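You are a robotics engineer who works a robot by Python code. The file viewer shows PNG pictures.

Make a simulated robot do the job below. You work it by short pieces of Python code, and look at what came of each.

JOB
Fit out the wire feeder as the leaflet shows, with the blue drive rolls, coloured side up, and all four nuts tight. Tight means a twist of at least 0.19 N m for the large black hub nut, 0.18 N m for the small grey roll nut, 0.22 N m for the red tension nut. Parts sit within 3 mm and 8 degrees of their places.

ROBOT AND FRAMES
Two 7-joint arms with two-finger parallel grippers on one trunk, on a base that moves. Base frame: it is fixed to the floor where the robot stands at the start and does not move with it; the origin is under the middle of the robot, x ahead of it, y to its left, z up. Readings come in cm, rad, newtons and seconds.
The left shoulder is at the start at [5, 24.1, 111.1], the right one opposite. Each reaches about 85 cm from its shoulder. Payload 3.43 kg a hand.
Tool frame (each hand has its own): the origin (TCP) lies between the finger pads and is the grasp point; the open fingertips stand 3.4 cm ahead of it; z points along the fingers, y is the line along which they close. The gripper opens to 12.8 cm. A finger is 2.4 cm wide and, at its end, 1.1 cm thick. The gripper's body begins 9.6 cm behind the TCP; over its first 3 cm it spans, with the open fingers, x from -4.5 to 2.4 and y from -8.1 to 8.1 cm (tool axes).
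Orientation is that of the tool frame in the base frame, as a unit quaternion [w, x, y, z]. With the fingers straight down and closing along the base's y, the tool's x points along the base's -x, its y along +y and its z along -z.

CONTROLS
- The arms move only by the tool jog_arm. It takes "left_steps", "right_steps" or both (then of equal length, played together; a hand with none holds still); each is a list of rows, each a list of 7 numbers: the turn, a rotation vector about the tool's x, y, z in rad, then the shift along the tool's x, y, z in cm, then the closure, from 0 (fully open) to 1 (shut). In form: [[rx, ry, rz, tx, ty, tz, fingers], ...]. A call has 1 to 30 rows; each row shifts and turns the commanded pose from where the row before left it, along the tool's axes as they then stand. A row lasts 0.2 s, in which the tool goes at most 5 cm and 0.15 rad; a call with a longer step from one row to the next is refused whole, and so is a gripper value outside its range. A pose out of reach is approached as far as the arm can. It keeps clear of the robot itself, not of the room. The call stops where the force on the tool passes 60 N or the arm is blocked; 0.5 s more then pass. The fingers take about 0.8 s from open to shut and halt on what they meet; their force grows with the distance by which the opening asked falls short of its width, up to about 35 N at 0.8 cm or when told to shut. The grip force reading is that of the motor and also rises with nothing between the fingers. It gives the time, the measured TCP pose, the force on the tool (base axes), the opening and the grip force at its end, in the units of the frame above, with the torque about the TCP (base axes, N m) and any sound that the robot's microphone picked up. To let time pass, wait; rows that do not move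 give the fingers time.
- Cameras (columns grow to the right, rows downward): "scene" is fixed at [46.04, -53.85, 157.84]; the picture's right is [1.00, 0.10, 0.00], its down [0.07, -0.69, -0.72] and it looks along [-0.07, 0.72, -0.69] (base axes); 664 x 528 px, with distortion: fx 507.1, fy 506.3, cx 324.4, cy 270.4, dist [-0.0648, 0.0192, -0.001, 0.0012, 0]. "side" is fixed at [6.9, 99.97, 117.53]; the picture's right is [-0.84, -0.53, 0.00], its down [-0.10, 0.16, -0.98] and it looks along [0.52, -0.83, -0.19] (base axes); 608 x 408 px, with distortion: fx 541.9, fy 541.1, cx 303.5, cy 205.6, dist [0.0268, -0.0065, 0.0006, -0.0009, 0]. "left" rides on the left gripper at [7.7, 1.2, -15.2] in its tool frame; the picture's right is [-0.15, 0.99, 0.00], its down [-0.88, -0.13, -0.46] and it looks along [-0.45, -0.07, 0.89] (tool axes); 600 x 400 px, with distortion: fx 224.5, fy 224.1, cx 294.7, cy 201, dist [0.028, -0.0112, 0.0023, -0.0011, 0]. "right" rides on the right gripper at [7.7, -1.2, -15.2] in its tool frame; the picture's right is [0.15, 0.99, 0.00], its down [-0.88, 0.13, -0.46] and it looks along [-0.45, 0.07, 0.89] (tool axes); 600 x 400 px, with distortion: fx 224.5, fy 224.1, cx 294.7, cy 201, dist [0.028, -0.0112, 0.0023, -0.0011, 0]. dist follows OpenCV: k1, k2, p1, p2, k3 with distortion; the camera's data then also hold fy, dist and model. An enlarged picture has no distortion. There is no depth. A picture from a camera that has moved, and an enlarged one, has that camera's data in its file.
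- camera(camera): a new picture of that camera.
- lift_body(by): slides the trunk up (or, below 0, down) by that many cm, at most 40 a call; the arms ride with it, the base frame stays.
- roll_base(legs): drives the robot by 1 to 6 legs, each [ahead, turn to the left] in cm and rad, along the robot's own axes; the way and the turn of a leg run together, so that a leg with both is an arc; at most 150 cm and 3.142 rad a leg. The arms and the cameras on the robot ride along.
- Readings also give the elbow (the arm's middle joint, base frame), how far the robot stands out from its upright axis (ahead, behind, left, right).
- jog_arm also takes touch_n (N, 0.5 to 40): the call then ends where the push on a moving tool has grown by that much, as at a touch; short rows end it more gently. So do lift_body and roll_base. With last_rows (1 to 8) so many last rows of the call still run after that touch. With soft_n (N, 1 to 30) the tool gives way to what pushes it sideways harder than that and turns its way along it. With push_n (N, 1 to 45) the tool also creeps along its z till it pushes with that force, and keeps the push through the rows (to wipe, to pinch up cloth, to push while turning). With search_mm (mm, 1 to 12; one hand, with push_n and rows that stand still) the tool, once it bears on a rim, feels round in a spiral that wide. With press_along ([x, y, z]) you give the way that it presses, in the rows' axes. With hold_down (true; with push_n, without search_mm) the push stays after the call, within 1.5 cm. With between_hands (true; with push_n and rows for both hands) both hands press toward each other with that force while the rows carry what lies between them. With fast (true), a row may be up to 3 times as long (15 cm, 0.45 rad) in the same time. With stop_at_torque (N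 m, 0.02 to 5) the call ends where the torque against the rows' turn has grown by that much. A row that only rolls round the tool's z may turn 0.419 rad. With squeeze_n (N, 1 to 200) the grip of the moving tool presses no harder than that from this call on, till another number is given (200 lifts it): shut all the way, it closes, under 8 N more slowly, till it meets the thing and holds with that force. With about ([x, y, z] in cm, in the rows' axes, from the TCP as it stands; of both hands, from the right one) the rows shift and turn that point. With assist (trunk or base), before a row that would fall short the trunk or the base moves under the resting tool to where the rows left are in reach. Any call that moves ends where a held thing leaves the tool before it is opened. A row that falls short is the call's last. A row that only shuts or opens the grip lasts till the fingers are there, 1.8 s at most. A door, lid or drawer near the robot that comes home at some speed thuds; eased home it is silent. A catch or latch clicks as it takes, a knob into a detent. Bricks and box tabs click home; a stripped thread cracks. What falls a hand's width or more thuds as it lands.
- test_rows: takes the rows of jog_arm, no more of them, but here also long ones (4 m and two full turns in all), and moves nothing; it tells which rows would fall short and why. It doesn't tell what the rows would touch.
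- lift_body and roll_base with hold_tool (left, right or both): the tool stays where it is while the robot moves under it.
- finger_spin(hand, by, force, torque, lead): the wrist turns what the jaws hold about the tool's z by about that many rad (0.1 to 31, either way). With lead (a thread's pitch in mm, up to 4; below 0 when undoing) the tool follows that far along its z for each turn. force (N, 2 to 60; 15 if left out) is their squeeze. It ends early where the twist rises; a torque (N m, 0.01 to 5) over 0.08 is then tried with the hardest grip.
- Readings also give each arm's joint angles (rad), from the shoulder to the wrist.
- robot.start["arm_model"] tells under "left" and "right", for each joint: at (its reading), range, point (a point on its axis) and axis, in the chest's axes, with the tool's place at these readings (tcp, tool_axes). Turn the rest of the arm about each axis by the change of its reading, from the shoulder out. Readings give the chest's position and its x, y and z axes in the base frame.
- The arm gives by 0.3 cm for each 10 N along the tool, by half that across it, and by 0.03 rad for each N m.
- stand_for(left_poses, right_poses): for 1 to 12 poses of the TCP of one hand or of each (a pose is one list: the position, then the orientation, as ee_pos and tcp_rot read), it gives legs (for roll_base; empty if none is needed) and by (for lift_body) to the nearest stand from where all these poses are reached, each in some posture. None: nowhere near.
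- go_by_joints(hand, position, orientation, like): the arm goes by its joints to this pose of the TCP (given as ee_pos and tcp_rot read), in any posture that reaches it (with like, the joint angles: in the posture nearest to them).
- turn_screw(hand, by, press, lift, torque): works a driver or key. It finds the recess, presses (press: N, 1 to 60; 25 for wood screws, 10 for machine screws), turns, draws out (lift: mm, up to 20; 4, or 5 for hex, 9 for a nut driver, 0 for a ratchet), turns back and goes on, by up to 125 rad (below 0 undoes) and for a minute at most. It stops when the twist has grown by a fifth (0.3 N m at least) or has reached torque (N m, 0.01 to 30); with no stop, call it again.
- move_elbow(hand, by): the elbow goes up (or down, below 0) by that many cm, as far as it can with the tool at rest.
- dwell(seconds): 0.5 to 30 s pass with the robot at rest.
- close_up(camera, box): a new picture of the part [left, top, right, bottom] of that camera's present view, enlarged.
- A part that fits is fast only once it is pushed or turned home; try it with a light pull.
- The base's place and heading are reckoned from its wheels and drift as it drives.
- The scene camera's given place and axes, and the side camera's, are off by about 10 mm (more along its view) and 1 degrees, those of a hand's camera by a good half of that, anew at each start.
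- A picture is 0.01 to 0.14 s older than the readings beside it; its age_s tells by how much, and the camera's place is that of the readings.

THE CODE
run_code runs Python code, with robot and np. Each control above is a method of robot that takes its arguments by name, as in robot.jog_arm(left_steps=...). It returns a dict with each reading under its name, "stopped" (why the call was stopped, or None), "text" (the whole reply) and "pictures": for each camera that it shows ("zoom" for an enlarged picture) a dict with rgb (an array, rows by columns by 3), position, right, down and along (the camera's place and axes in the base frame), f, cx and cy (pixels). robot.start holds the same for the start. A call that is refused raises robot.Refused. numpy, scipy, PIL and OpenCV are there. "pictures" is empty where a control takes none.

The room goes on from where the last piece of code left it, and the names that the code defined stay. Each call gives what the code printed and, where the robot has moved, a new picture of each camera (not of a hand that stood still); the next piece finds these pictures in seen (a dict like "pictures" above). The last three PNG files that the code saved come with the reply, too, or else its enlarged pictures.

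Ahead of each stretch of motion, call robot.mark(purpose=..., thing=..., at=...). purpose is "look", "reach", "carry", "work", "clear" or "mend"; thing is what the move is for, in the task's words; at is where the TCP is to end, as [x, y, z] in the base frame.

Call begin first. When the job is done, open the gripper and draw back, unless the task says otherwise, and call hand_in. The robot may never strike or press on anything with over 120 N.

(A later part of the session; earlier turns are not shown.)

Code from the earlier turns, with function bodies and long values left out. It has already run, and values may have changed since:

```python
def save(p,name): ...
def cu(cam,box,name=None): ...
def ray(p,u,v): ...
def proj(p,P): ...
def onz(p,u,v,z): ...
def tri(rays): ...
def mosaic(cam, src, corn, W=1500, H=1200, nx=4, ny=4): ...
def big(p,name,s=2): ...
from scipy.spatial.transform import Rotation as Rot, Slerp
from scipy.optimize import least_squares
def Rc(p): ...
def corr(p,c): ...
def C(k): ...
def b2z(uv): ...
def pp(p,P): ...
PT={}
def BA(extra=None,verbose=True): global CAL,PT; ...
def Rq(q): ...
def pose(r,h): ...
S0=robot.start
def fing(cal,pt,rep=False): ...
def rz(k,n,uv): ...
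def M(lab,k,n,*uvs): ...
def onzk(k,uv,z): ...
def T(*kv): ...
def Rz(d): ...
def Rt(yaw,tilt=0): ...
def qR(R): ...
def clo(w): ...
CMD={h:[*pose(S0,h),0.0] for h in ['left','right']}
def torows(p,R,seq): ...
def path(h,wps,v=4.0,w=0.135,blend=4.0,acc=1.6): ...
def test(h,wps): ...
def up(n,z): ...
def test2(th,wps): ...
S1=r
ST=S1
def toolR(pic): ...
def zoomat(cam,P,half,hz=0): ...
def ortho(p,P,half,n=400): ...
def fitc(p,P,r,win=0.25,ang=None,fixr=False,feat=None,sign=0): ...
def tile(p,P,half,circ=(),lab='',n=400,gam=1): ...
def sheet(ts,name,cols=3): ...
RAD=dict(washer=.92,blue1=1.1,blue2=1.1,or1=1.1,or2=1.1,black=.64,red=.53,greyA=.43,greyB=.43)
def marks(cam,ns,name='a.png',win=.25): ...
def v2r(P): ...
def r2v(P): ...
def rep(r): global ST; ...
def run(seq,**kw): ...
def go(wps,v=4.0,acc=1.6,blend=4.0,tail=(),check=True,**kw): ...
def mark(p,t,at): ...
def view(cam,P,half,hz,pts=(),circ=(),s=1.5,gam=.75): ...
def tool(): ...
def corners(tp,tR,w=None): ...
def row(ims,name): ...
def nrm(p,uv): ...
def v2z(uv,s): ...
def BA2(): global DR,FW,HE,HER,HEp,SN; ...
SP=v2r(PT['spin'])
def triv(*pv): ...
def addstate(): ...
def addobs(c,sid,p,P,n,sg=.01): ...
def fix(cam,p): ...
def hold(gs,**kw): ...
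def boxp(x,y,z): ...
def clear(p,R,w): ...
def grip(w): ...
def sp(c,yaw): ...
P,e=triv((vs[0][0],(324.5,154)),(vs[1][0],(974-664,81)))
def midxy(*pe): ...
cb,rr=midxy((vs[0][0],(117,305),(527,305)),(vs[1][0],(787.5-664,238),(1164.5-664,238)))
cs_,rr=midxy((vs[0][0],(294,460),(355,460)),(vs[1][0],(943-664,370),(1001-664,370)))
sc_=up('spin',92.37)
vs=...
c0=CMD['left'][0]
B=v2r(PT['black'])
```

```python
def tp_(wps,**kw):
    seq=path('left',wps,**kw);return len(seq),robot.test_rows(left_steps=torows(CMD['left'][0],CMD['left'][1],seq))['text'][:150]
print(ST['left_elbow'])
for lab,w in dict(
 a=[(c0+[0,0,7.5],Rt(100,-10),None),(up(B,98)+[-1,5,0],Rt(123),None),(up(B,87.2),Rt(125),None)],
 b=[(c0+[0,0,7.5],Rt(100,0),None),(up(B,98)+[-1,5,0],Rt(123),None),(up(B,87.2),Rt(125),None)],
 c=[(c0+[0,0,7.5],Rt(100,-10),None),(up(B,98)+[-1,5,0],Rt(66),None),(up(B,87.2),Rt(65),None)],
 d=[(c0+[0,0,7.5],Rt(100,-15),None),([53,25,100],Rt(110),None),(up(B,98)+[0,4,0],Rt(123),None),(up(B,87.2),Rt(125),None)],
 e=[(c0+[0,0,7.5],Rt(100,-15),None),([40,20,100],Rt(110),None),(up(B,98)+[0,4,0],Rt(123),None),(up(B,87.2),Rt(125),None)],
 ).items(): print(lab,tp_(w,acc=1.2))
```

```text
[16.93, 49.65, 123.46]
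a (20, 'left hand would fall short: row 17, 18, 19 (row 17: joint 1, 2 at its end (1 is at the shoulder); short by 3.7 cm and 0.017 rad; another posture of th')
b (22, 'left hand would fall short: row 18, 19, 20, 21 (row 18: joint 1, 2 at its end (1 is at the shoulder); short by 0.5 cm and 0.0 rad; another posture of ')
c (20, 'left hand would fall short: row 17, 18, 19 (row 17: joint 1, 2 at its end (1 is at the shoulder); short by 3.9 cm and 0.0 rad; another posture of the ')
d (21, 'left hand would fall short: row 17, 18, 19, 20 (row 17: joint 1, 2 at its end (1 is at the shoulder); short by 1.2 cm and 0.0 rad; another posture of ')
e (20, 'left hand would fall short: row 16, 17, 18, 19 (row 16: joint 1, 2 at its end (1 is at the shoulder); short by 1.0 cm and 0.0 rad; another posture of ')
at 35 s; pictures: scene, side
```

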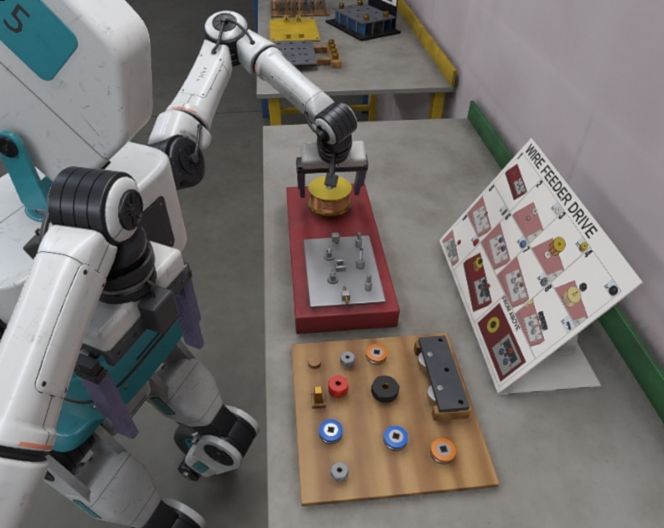

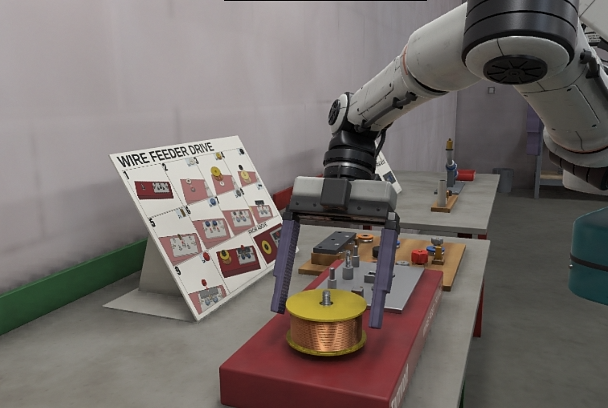

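```python
AM=S0['arm_model']['left'];CHR=np.array(S1['chest axes']).T
def fk(q,chest=np.array([0,0,111.15])):
    R=np.eye(3);t=np.zeros(3);pts=[]
    for i in range(7):
        p=np.array(AM['point'][i]);pts.append(chest+CHR@(R@p+t))
        A=Rot.from_rotvec(np.array(AM['axis'][i])/np.linalg.norm(AM['axis'][i])*(q[i]-AM['at'][i])).as_matrix()
        t=R@(p-A@p)+t;R=R@A
    return chest+CHR@(R@AM['tcp']+t),CHR@R@np.array(AM['tool_axes']).T,pts
def ik(p,R,like):
    def f(q):
        a_,b_,_=fk(q);return np.concatenate([a_-p,30*Rot.from_matrix(b_@R.T).as_rotvec(),.03*(q-like)])
    return least_squares(f,np.array(like,float)).x
q0=np.array(ST['left_joint angles']);print(fk(q0)[0])
qa=ik(c0+[0,-.5,8],Rt(100,-20),q0);qb=ik(up(B,98),Rt(125),[2.0,.5,-1.7,1.6,-1.4,1.6,.3]);print(qa,qb)
for s in np.linspace(0,1,9):
    p,R,pts=fk(qa+(qb-qa)*s);print(p,R[:,2],pts[3],round(float(clear(p,R,11)),1))
print(ik(up(B,87),Rt(125),qb))
```

```text
[38.366 43.767 93.59 ]
[ 0.601  2.112 -0.477  2.111 -1.359  1.735 -0.862] [ 1.889  0.456 -1.707  1.461 -1.288  1.609  0.337]
[ 38.539  43.287 101.424] [-0.059  0.337 -0.94 ] [ 13.399  49.424 124.678] 24.6
[41.123 39.897 96.982] [-0.064  0.115 -0.991] [ 16.136  51.315 118.817] 19.8
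[44.116 34.647 93.692] [-0.083 -0.069 -0.994] [ 20.251  51.332 113.809] 16.0
[46.981 28.053 91.865] [-0.117 -0.197 -0.973] [ 25.279  49.579 110.292] 13.8
[49.25  20.768 91.477] [-0.157 -0.26  -0.953] [ 30.59   46.284 108.679] 12.9
[50.68  13.463 92.238] [-0.184 -0.259 -0.948] [ 35.484  41.766 109.107] 13.1
[51.324  6.716 93.749] [-0.177 -0.205 -0.963] [ 39.293  36.393 111.423] 14.3
[51.498  0.92  95.696] [-0.118 -0.113 -0.987] [ 41.474  30.545 115.218] 15.9
[51.637 -3.757 98.   ] [-0.  0. -1.] [ 41.688  24.571 119.889] 17.8
[ 1.719  0.468 -1.801  1.521 -1.428  1.416  0.373]
at 35 s; pictures: none, as the robot has not moved
```

```python
mark('reach','black hub nut',up(B,87.25))
r=robot.move_elbow(hand='left',by=-11);rep(r);print(r['left_elbow'])
w=[(c0+[0,-.5,7.5],Rt(100,-20),clo(11.5)),(up(B,98)+[-1,5,0],Rt(123),clo(7)),(up(B,90.8),Rt(125),clo(6.6))]
print(tp_(w+[(up(B,87.2),None,None)],acc=1.2))
r=go(w,acc=1.2)
RAD['black']=2.19
def look_part(n,win=.25,name='b.png'):
    ts=[];o={}
    for c in ['left','scene']:
        p=zoomat(c,PT[n],2.8);c_,r_,q=fitc(p,PT[n],RAD[n],win if c=='left' else .1);print(c,c_,c_-PT[n],round(r_,3),q);ts.append(tile(p,PT[n],2.8,[(c_,r_)],c,n=500,gam=.7));o[c]=c_
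    sheet(ts,name,2);return o
o=look_part('black')
```

```text
t 36.4 stop: None | pos [38.52 43.7  93.58] err [-0.019 -0.087  0.156] roterr(deg) [ 0.131 -0.219  0.314] 
  F [-0.1, 0.2, 0.3] T [-0.01, 0.01, 0.01] w 11.48 gf 0.1 q [1.29, 1.78, -1.203, 2.224, -1.782, 1.995, -0.703] chest [-0.08, -0.03, 111.08]
[17.3, 51.91, 112.86]
(20, 'left hand would fall short: row 16, 17, 18 (row 16: joint 1, 2 at its end (1 is at the shoulder); short by 1.3 cm and 0.0 rad; another posture of the ')
Traceback (most recent call last):
  File "code38", line 6, in <module>
    r=go(w,acc=1.2)
  File "code17", line 24, in go
    t=robot.test_rows(left_steps=torows(CMD['left'][0],CMD['left'][1],seq))['text'];assert t.startswith('every'),t
                                                                                           ~~~~~~~~~~~~^^^^^^^^^
AssertionError: left hand would fall short: row 16, 17, 18 (row 16: joint 1, 2 at its end (1 is at the shoulder); short by 1.3 cm and 0.0 rad; another posture of the arm reaches the last pose; with assist the robot looks for a place from which the rows are in reach)
at 36 s; pictures: scene, side
```

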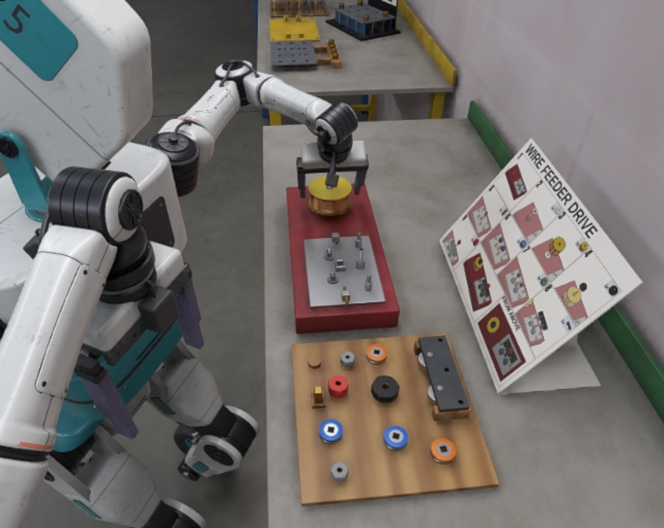

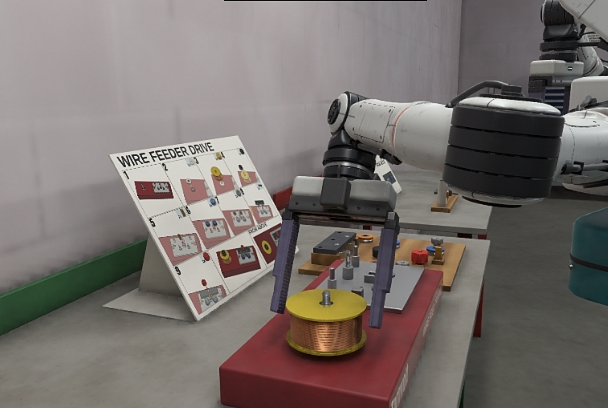

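```python
end=[(up(B,97)+[-1,5,0],Rt(123),None),(up(B,87.2),Rt(125),None)]
for lab,w in dict(
 a=[(c0+[0,0,6],Rt(100,-10),None)],
 b=[(c0+[0,0,5],Rt(100,0),None)],
 c=[(c0+[0,-1,4.5],Rt(100,-12),None),([41,33,98],Rt(103,0),None)],
 d=[(c0+[0,-1,4.5],Rt(100,-12),None),([41,33,98],Rt(103,10),None)],
 e=[(c0+[0,-1,4.5],Rt(100,-12),None),([50,40,98],Rt(103,0),None)],
 f=[(c0+[0,-1,4.5],Rt(100,-12),None),([37,25,98],Rt(103,0),None)],
 ).items(): print(lab,tp_(w+end,acc=1.2))
```

```text
a (20, 'left hand would fall short: row 17, 18, 19 (row 17: joint 1, 2 at its end (1 is at the shoulder); short by 3.3 cm and 0.017 rad; another posture of th')
b (21, 'every row is in reach')
c (19, 'every row is in reach')
d (20, 'every row is in reach')
e (21, 'every row is in reach')
f (20, 'every row is in reach')
at 36 s; pictures: scene, side
```

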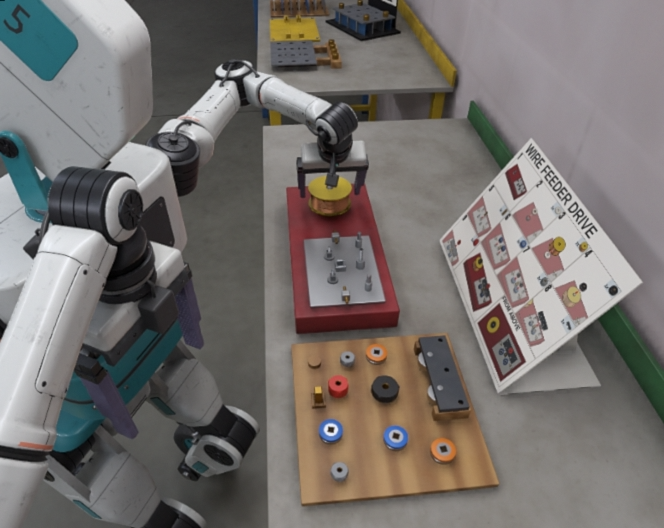

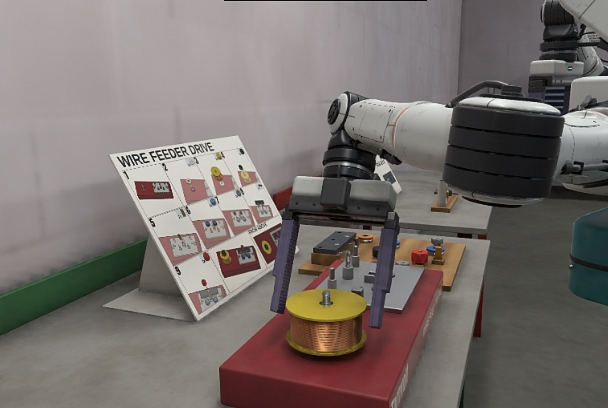

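```python
w=[(c0+[0,-1,4.7],Rt(100,-12),clo(11.5)),([41,33,98.3],Rt(103,0),clo(11)),(up(B,97.5)+[-1,5,0],Rt(123),clo(7)),(up(B,90.8),Rt(125),clo(6.6))]
r=go(w,acc=1.2)
RAD['black']=2.19
def look_part(n,win=.25,name='b.png'):
    ts=[];o={}
    for c in ['left','scene']:
        p=zoomat(c,PT[n],2.8);c_,r_,q=fitc(p,PT[n],RAD[n],win if c=='left' else .1);print(c,c_,c_-PT[n],round(r_,3),q);ts.append(tile(p,PT[n],2.8,[(c_,r_)],c,n=500,gam=.7));o[c]=c_
    sheet(ts,name,2);return o
o=look_part('black')
```

```text
t 40.7 stop: None | pos [51.55 -3.67 90.95] err [-0.087  0.087  0.15 ] roterr(deg) [-0.102  0.053 -0.181] 
  F [0.2, -0.8, 0.1] T [-0.04, 0.01, 0.0] w 6.71 gf 0.0 q [1.58, 0.483, -1.477, 1.517, -1.567, 1.667, 0.377] chest [-0.09, -0.04, 111.14]
  > left joints allow a turn about the tool's z of: [3.316, -2.618]
left [51.757 -3.497 85.341] [ 0.094 -0.041  0.   ] 2.18 0.8111111111111111
scene [51.657 -3.458 85.341] [-0.007 -0.002  0.   ] 2.195 0.8
at 41 s; pictures: scene, left, side, b.png
```

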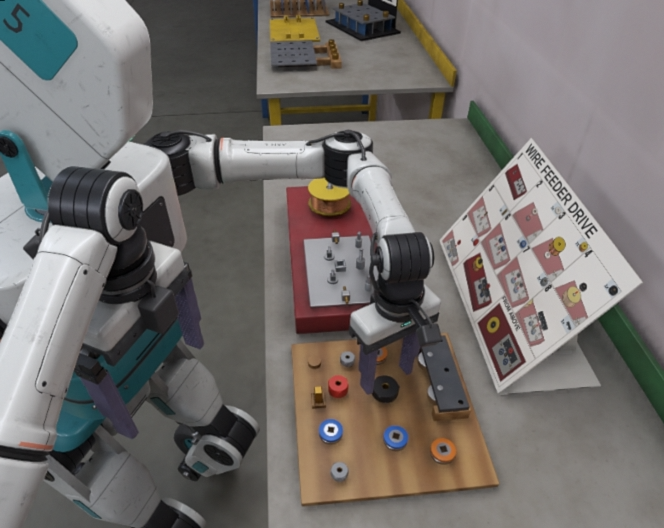

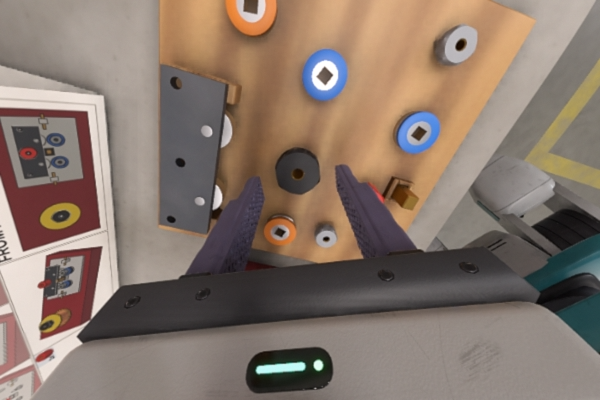

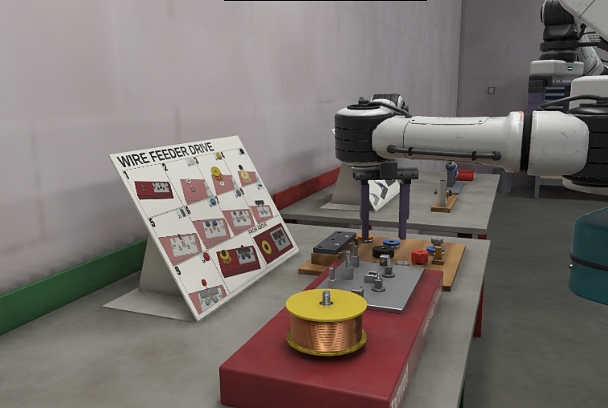

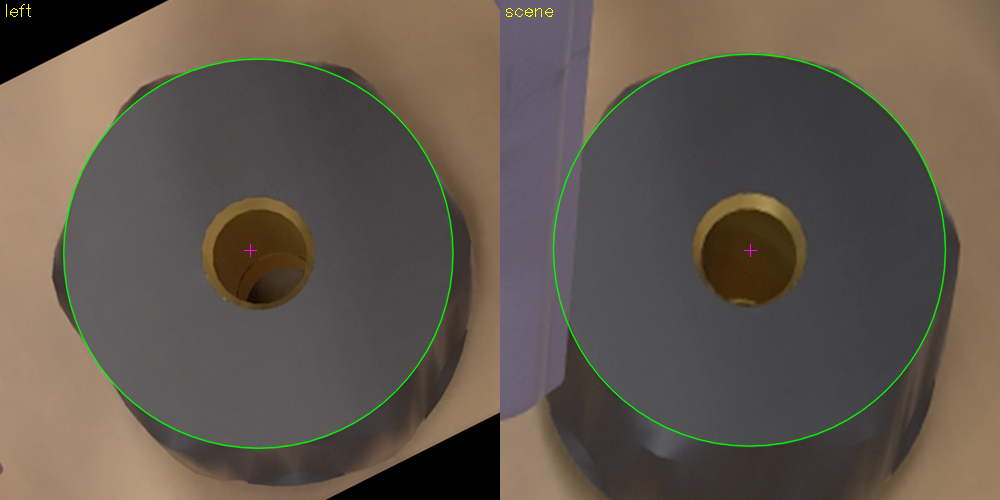

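```python
B=v2r([51.745,-3.48,0])
r=go([(up(B,87.15),Rt(125),clo(5.6))],v=2,acc=.8,tail=[1,1],squeeze_n=25)
def held(n,dz,name='b.png',cams=('left','scene'),win=.2):
    tp,tR=tool();c0=tp+tR[:,2]*dz;ts=[];o={}
    for c in cams:
        p=zoomat(c,c0,2.8);c_,r_,q=fitc(p,c0,RAD[n],win);print(c,c_,'in tool',tR.T@(c_-tp),round(r_,3),q);ts.append(tile(p,c0,2.8,[(c_,r_)],c,n=500,gam=.7));o[c]=(c_,p)
    sheet(ts,name,len(cams));return o
o=held('black',87.15-85.34)
```

```text
t 43.2 stop: None | pos [51.56 -3.81 87.09] err [-0.158 -0.029 -0.06 ] roterr(deg) [-0.102  0.053 -0.181] 
  F [-0.9, -0.6, -0.2] T [-0.01, 0.03, 0.01] w 4.54 gf 22.3 q [1.52, 0.485, -1.508, 1.522, -1.614, 1.607, 0.377] chest [-0.09, -0.03, 111.14]
  > left joints allow a turn about the tool's z of: [3.316, -2.618]
left [51.78  -3.532 85.34 ] in tool [ 0.063 -0.002  1.81 ] 2.179 0.7777777777777778
scene [51.556 -3.529 85.34 ] in tool [-0.068  0.179  1.81 ] 2.196 0.6444444444444445
at 43 s; pictures: scene, left, side, b.png
```

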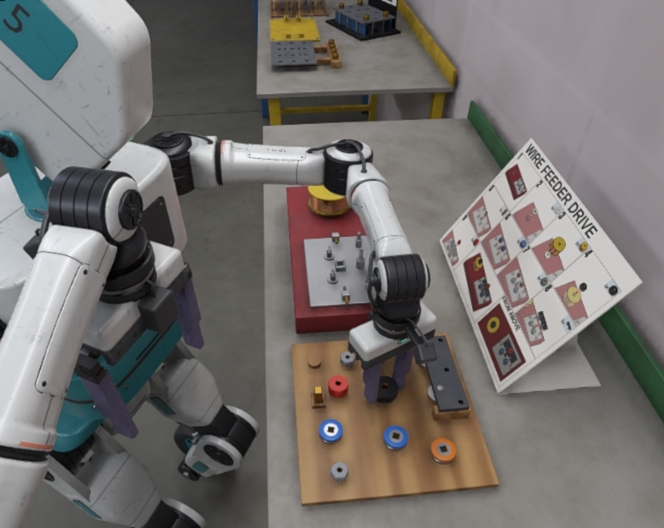

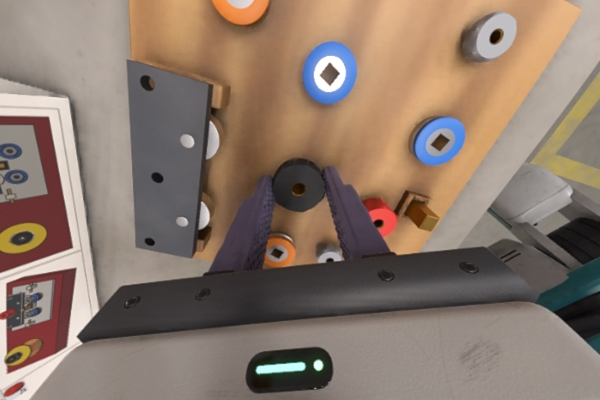

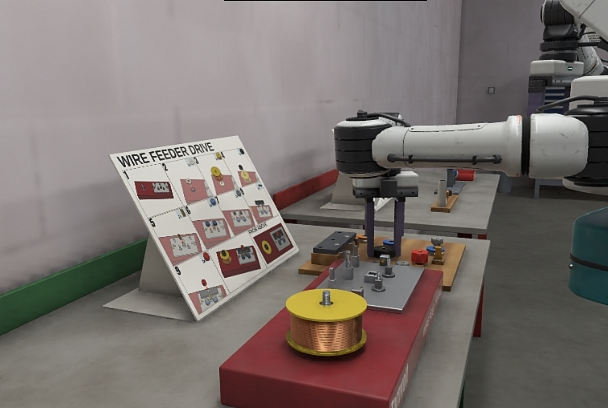

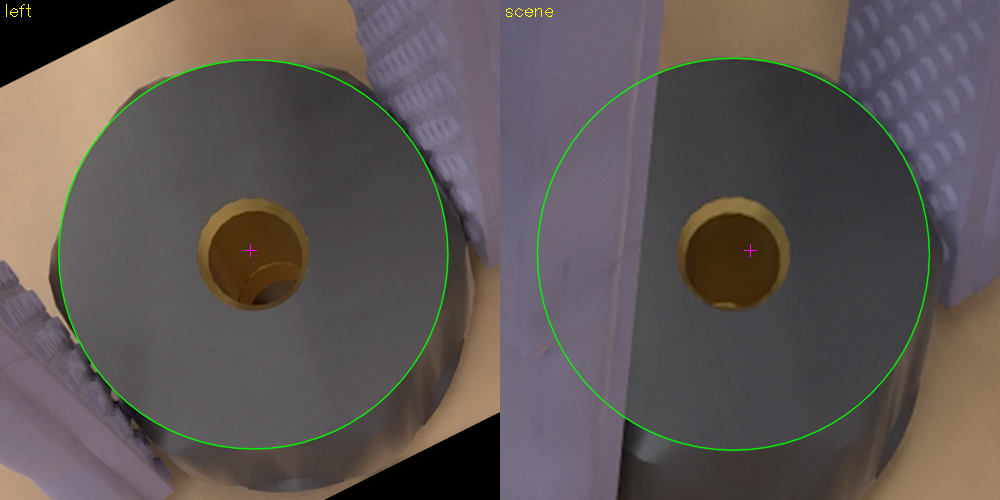

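```python
SPc=SP+[0.04,0.08,0]
mark('carry','black hub nut',up(SPc,97.7))
r=go([(up(B,98),Rt(125),1),(up(SPc,100.3)+[1,-3,0],Rt(125),1),(up(SPc,98.5),Rt(125),1)],blend=5,acc=1.2)
o=held('black',1.83,cams=('left','scene','side'),name='a.png')
def tri2(o,c1='scene',c2='side'):
    return tri([ray(o[c][1],*pp(o[c][1],o[c][0])[0][0]) for c in(c1,c2)])
P,e=tri2(o);print(P,e,P-PT['spin'])
vs=[view(c,P-[0,0,1.6],3.2,2,[PT['spin']],[(P,.63),(P,2.19)],s=1) for c in['scene','side','left']]
row([v[1] for v in vs],'b.png')
```

```text
t 47.5 stop: None | pos [38.31 44.65 98.54] err [-0.057  0.229  0.04 ] roterr(deg) [ 0.102 -0.053  0.128] 
  F [-0.2, 0.0, -0.3] T [-0.01, 0.01, 0.04] w 4.54 gf 23.8 q [1.442, 1.988, -1.117, 1.988, -1.382, 1.855, -0.611] chest [-0.09, -0.03, 111.08]
  > left joints allow a turn about the tool's z of: [2.269, -3.665]
left [38.175 44.613 96.67 ] in tool [ 0.057 -0.005  1.83 ] 2.183 0.7777777777777778
scene [38.089 44.525 96.67 ] in tool [0.078 0.116 1.83 ] 2.2 0.7111111111111111
side [37.996 44.697 96.67 ] in tool [-0.116  0.092  1.83 ] 2.183 0.9
[38.074 44.581 96.628] [0.01, 0.01] [-0.026  0.01   2.634]
at 47 s; pictures: scene, left, side, a.png, b.png
```

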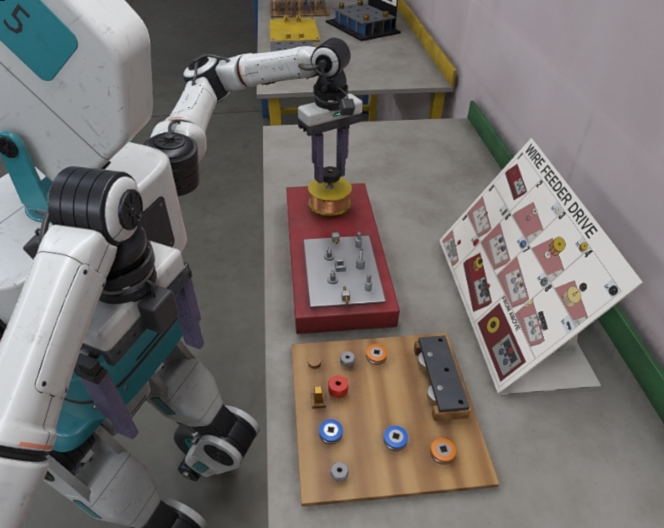

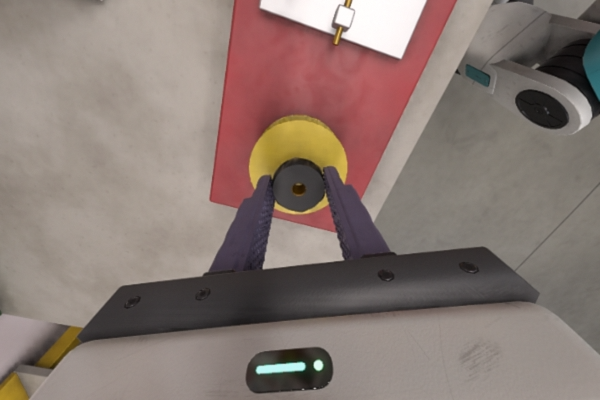

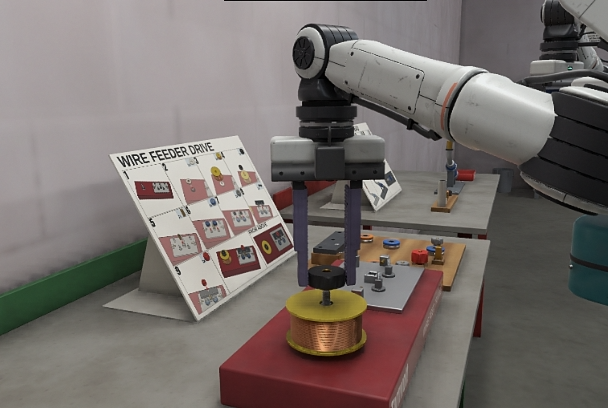

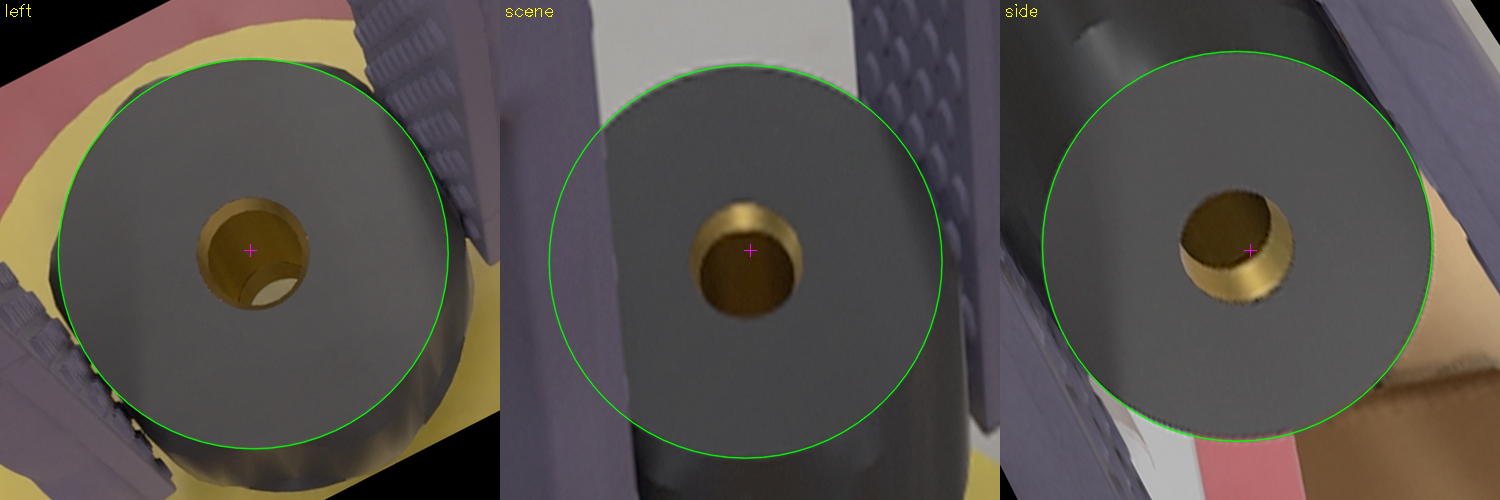

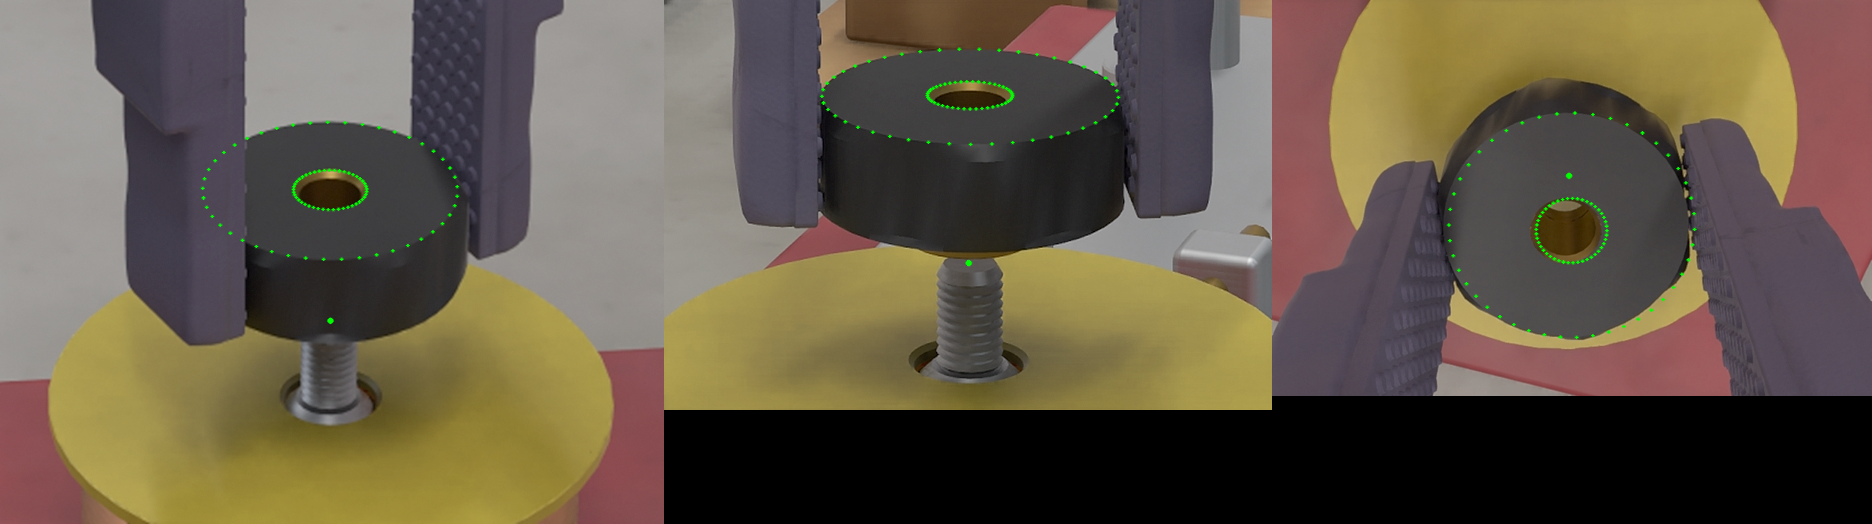

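```python
c0=CMD['left'][0]+[0.026,-0.01,0]
r=go([(c0-[0,0,.3],None,None),(c0-[0,0,2.1],None,None)],v=.2,acc=.2,blend=.1,touch_n=3.5)
def nutpos(n,c0,name='b.png',win=.25):
    o={}
    c0=np.array(c0,float)
    for it in range(2):
        for c in ['scene','side']:
            p=o[c][1] if it else zoomat(c,c0-[0,0,.8],3.0,1.5);c_,r_,q=fitc(p,c0,RAD[n],win if it==0 else .1,fixr=True);o[c]=(c_,p,q)
        c0,e=tri2(o)
    print('top',c0,e,[round(o[c][2],2) for c in o])
    row([view(c,c0-[0,0,1.2],3.0,2,[],[(c0,RAD[n])],s=1)[1] for c in['scene','side','left']],name);return c0
USE_CMD=False
P=nutpos('black',up('spin',ST['left_ee_pos'][2]-1.87))
```

```text
t 49.7 stop: stopped in row 9 (left hand): the force on the tool changed by as much as was asked; the commanded pose now lies on the row's line, as far along as the tool got | pos [38.28 44.67 97.28] err [-0.113  0.259  0.88 ] roterr(deg) [-0.102  0.053  0.076] 
  F [-0.8, 1.4, 0.0] T [-0.02, 0.1, 0.0] w 4.54 gf 23.4 q [1.292, 2.032, -1.077, 2.002, -1.354, 1.74, -0.63] chest [-0.09, -0.03, 111.15]
  > left joints allow a turn about the tool's z of: [2.269, -3.665]
  > stopped in row 9 (left hand): the force on the tool changed by as much as was asked; the commanded pose now lies on the row's line, as far along as the tool got
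top [38.078 44.448 95.36 ] [0.02, 0.02] [0.74, 0.31]
at 50 s; pictures: scene, left, side, b.png
```

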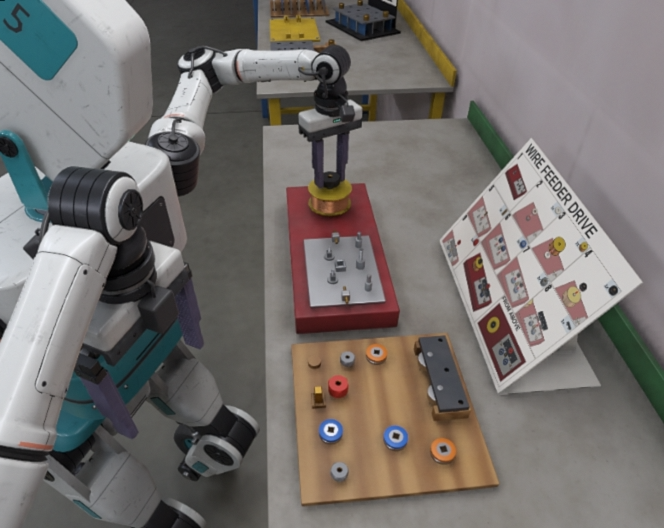

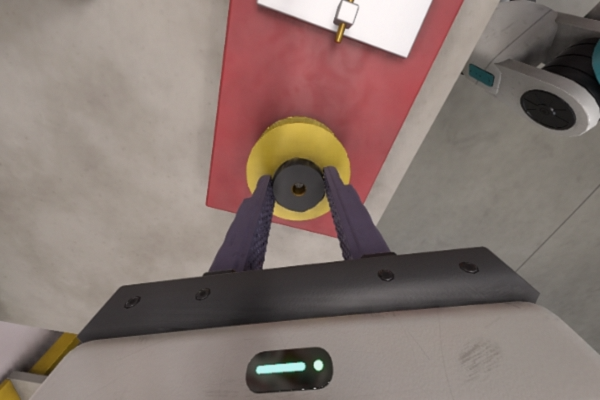

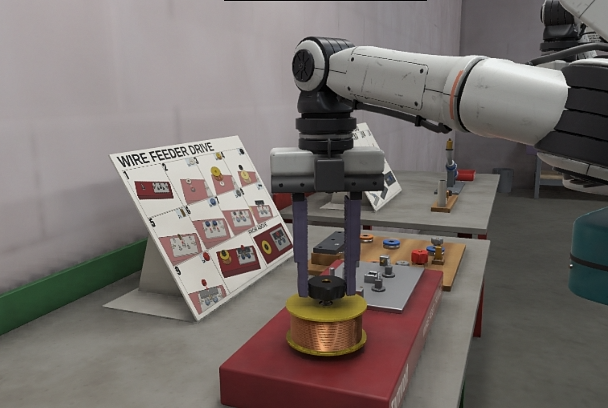

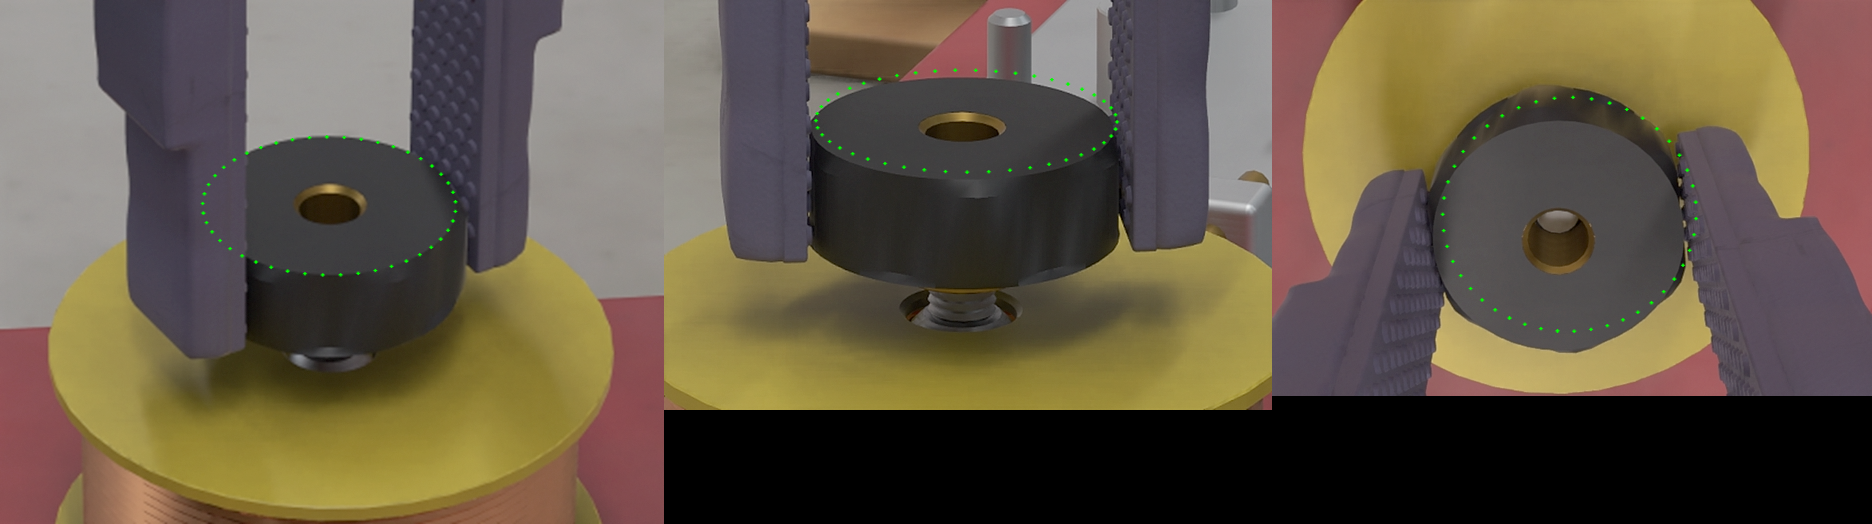

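```python
CMD['left'][0][2]=97.22
mark('work','black hub nut',up(CMD['left'][0],96.5))
r=robot.finger_spin(hand='left',by=31,force=15,torque=0.3,lead=1.5);print(r['text']);ST=r
def nutpos(n,c0,name='b.png',win=.15):
    c0=np.array(c0,float);ps={c:zoomat(c,c0-[0,0,.8],3.0,1.5) for c in['scene','side']};best=None
    for dz in np.arange(-.3,.31,.075):
        o={c:(f[0],ps[c],f[2]) for c in ps for f in [fitc(ps[c],c0+[0,0,dz],RAD[n],win,fixr=True)]}
        s=sum(o[c][2] for c in o)
        if best is None or s>best[0]: best=(s,o)
    o=best[1];c0,e=tri2(o)
    print('top',c0,e,[round(o[c][2],2) for c in o])
    row([view(c,c0-[0,0,1.2],3.0,2,[],[(c0,RAD[n])],s=1)[1] for c in['scene','side','left']],name);return c0
P=nutpos('black',up('spin',ST['left_ee_pos'][2]-1.9))
```

```text
clock: 106.2
left_ee_pos: [38.36, 44.49, 96.52]
left_tcp_rot: [-0.006, -0.127, 0.992, -0.003]
left_force: [-0.3, -0.8, 0.1]
left_mean force: [-0.24, -0.47, -0.1]
left_wrist_torque: [0.02, -0.01, 0.0]
left_gripper_width: 6.87
left_finger_force: 0.1
left_joint angles: [0.93, 2.143, -0.925, 1.998, -1.225, 1.52, -2.627]
left_elbow: [9.12, 50.62, 121.19]
right_ee_pos: [23.02, -19.93, 108.92]
right_tcp_rot: [0.0, 0.152, 0.988, 0.0]
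right_force: [-0.2, -0.6, 0.7]
right_mean force: [-0.14, -0.05, -0.25]
right_wrist_torque: [-0.02, -0.06, 0.01]
right_gripper_width: 12.79
right_finger_force: 0.0
right_joint angles: [1.817, 0.541, -1.012, 2.105, -0.99, 2.012, -1.382]
right_elbow: [18.18, -46.4, 118.8]
trunk travel left (down, up): [-28.2, 11.9]
robot x, y, heading: [0.23, 0.07, -0.305]
stands out: [37.9, 28.0, 61.0, 45.6]
chest position: [-0.09, -0.04, 111.12]
chest axes: [[0.9534, -0.3018, 0.0], [0.3018, 0.9534, 0.0], [0.0, 0.0, 1.0]]
fingers rolled: 23.911
strokes: 9
top [38.075 44.585 94.714] [0.0, 0.0] [0.5, 0.6]
at 106 s; pictures: scene, left, side, b.png
```

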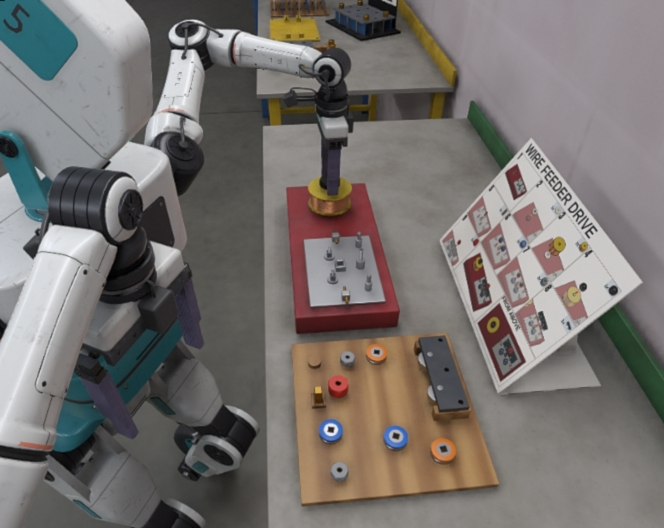

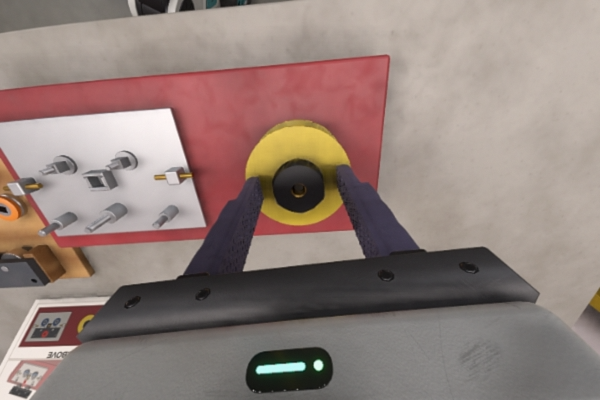

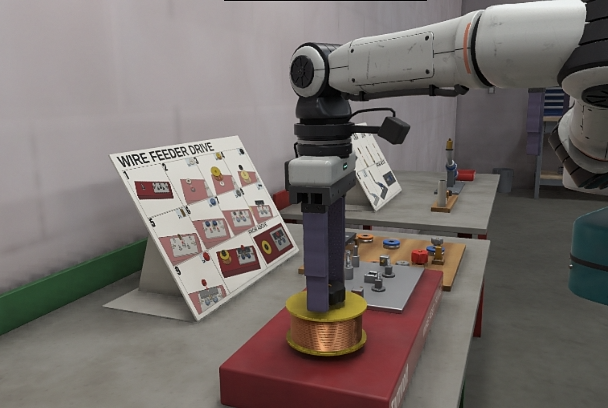

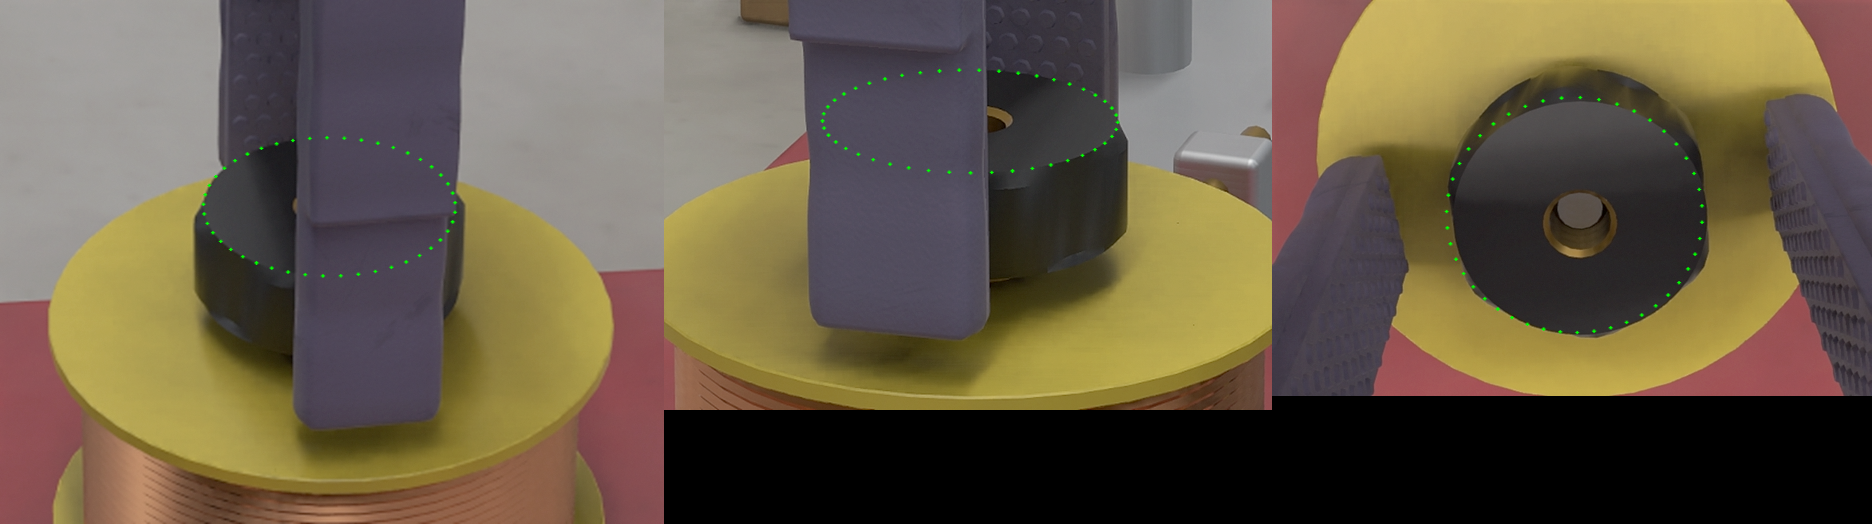

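```python
r=robot.finger_spin(hand='left',by=15,force=15,torque=0.3,lead=1.5);rep(r)
P=nutpos('black',up('spin',94.6))
```

```text
t 123.2 stop: the twist at the wrist rose to the torque asked for | pos [38.39 44.47 96.5 ] err [-0.003  0.059 -0.72 ] roterr(deg) [-0.252  0.26   5.458] 
  F [0.7, 0.5, -0.4] T [-0.01, -0.02, -0.03] w 6.99 gf 0.1 q [0.656, 2.281, -0.848, 2.004, -1.082, 1.312, -0.691] chest [-0.09, -0.03, 111.12]
  > fingers rolled: 2.129
  > strokes: 3
  > stopped: the twist at the wrist rose to the torque asked for
top [38.078 44.584 94.688] [0.0, 0.0] [0.93, 0.88]
at 123 s; pictures: scene, left, side, b.png
```

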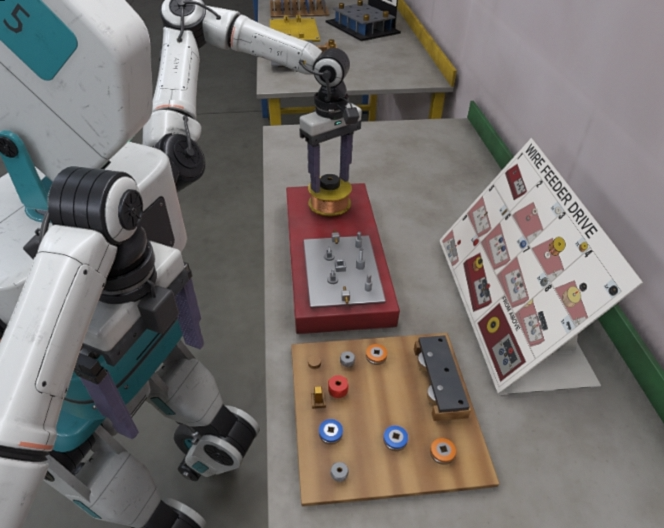

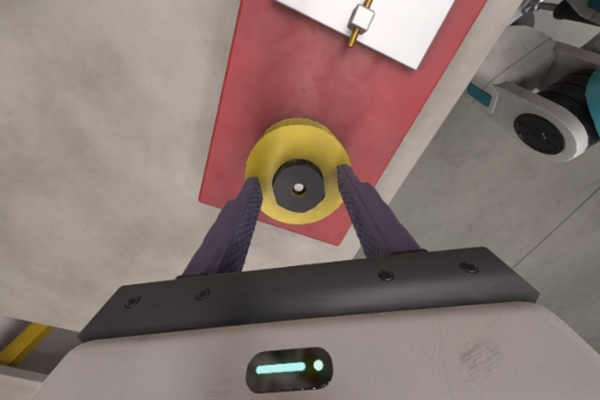

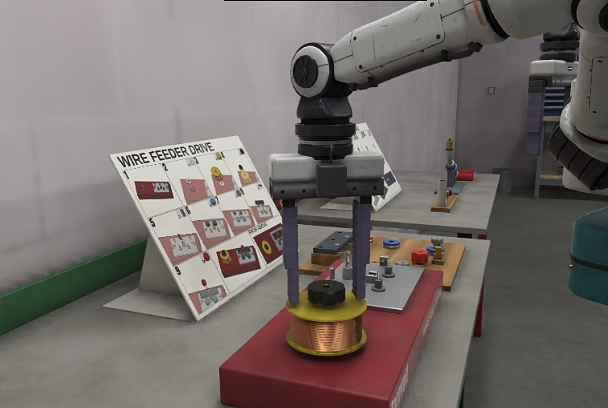

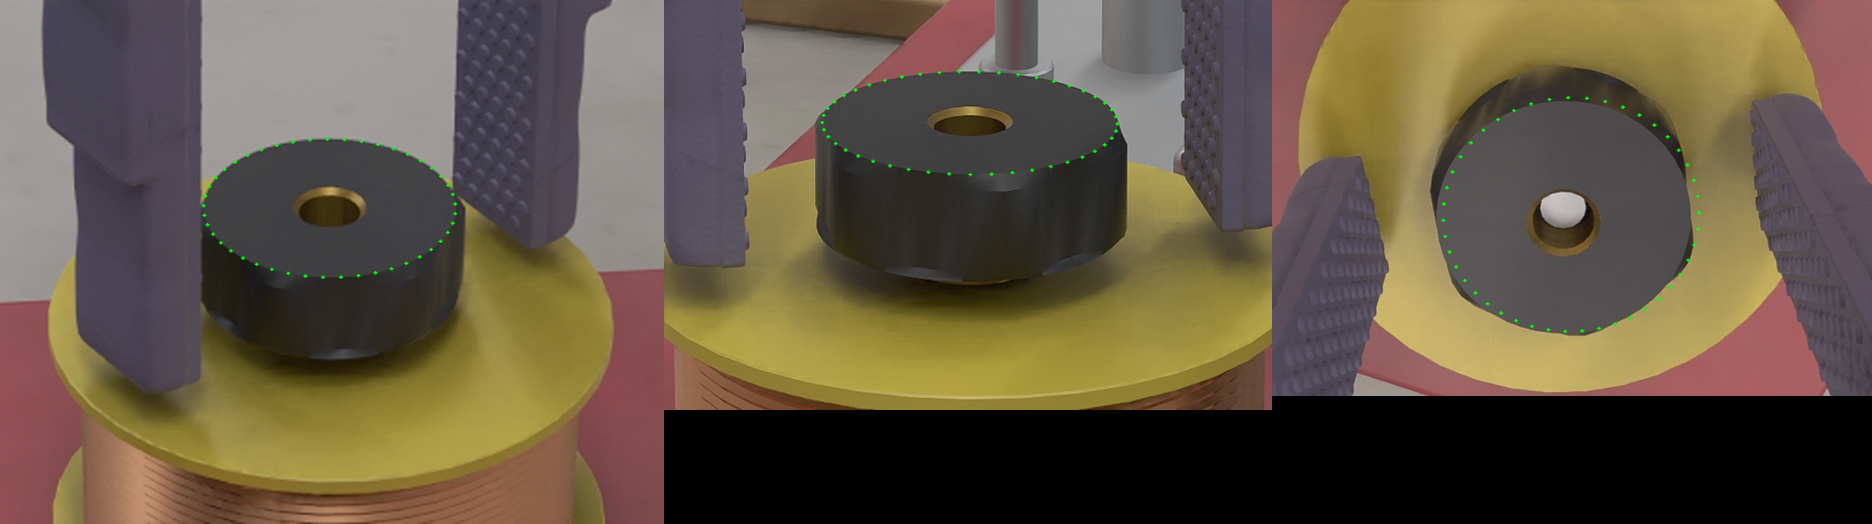

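```python
def sync():
    global USE_CMD
    R=toolR(robot.camera(camera='left')['pictures']['left']);yaw=np.degrees(np.arctan2(-R[0,1],R[1,1]))
    CMD['left']=[np.array([*CMD['left'][0][:2],ST['left_ee_pos'][2]]),Rt(yaw),clo(ST['left_gripper_width'])];USE_CMD=True;print('sync',CMD['left'][0],yaw)
sync()
d=PT['pinL']-PT['pinR'];FA=np.degrees(np.arctan2(-d[0],d[1]));U=Rz(FA)[:,0];V=Rz(FA)[:,1];print(FA)
mid=(PT['studL']+PT['studR'])/2;sock=up(mid+1.9*U,89.2);print(sock,(PT['studC']-sock)@U,(PT['studC']-sock)@V,(PT['pinL']-sock)@U,(PT['pinL']-sock)@V)
def rect(c,a_,b_,ang=None,n=6):
    A=Rz(FA if ang is None else ang);t=np.linspace(-1,1,n)
    return [np.array(c)+A@[x*a_/2,y*b_/2,0] for x in t for y in t if abs(x)==1 or abs(y)==1]
pts=rect(up(sock,89.03),2.06,2.26,n=2)+rect(up(sock,89.03),1.26,1.46,n=2)+rect(up(sock,87.73),2.06,2.26,n=2)
row([view(c,sock-[0,0,.5],2,1,pts,s=1.4)[1] for c in['scene','side']],'a.png')
pts=rect(PT['brass'],1.0,1.2,n=2)+rect(PT['brass']-[0,0,.1],1.2,1.4,n=2)+rect(PT['brass']-[0,0,2.6],1.2,1.4,n=2)
row([view(c,PT['brass']-[0,0,1.3],2,1.5,pts,s=1.4)[1] for c in['scene','side']],'b.png')
c0=CMD['left'][0];BR=v2r(PT['brass'])
w=[(up(c0,99.8),None,None),([39.5,33,99.5],Rt(143),None),(up(BR,97.5)+[0,5,0],Rt(188),clo(3.4)),(up(BR,91.6),Rt(190),clo(3.2))]
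print(tp_(w+[(up(BR,88),None,None)],acc=1.2,blend=3))
```

```text
sync [38.393 44.411 96.5  ] 130.34808537856821
10.740600579105248
[42.147 22.557 89.2  ] 4.086443491756838 -0.013800725542505403 4.67835082248303 6.487979986378178
(19, 'left hand would fall short: row 15, 16, 17 (row 15: joint 1, 2 at its end (1 is at the shoulder); short by 1.3 cm and 0.017 rad; another posture of th')
at 123 s; pictures: scene, side, a.png, b.png
```

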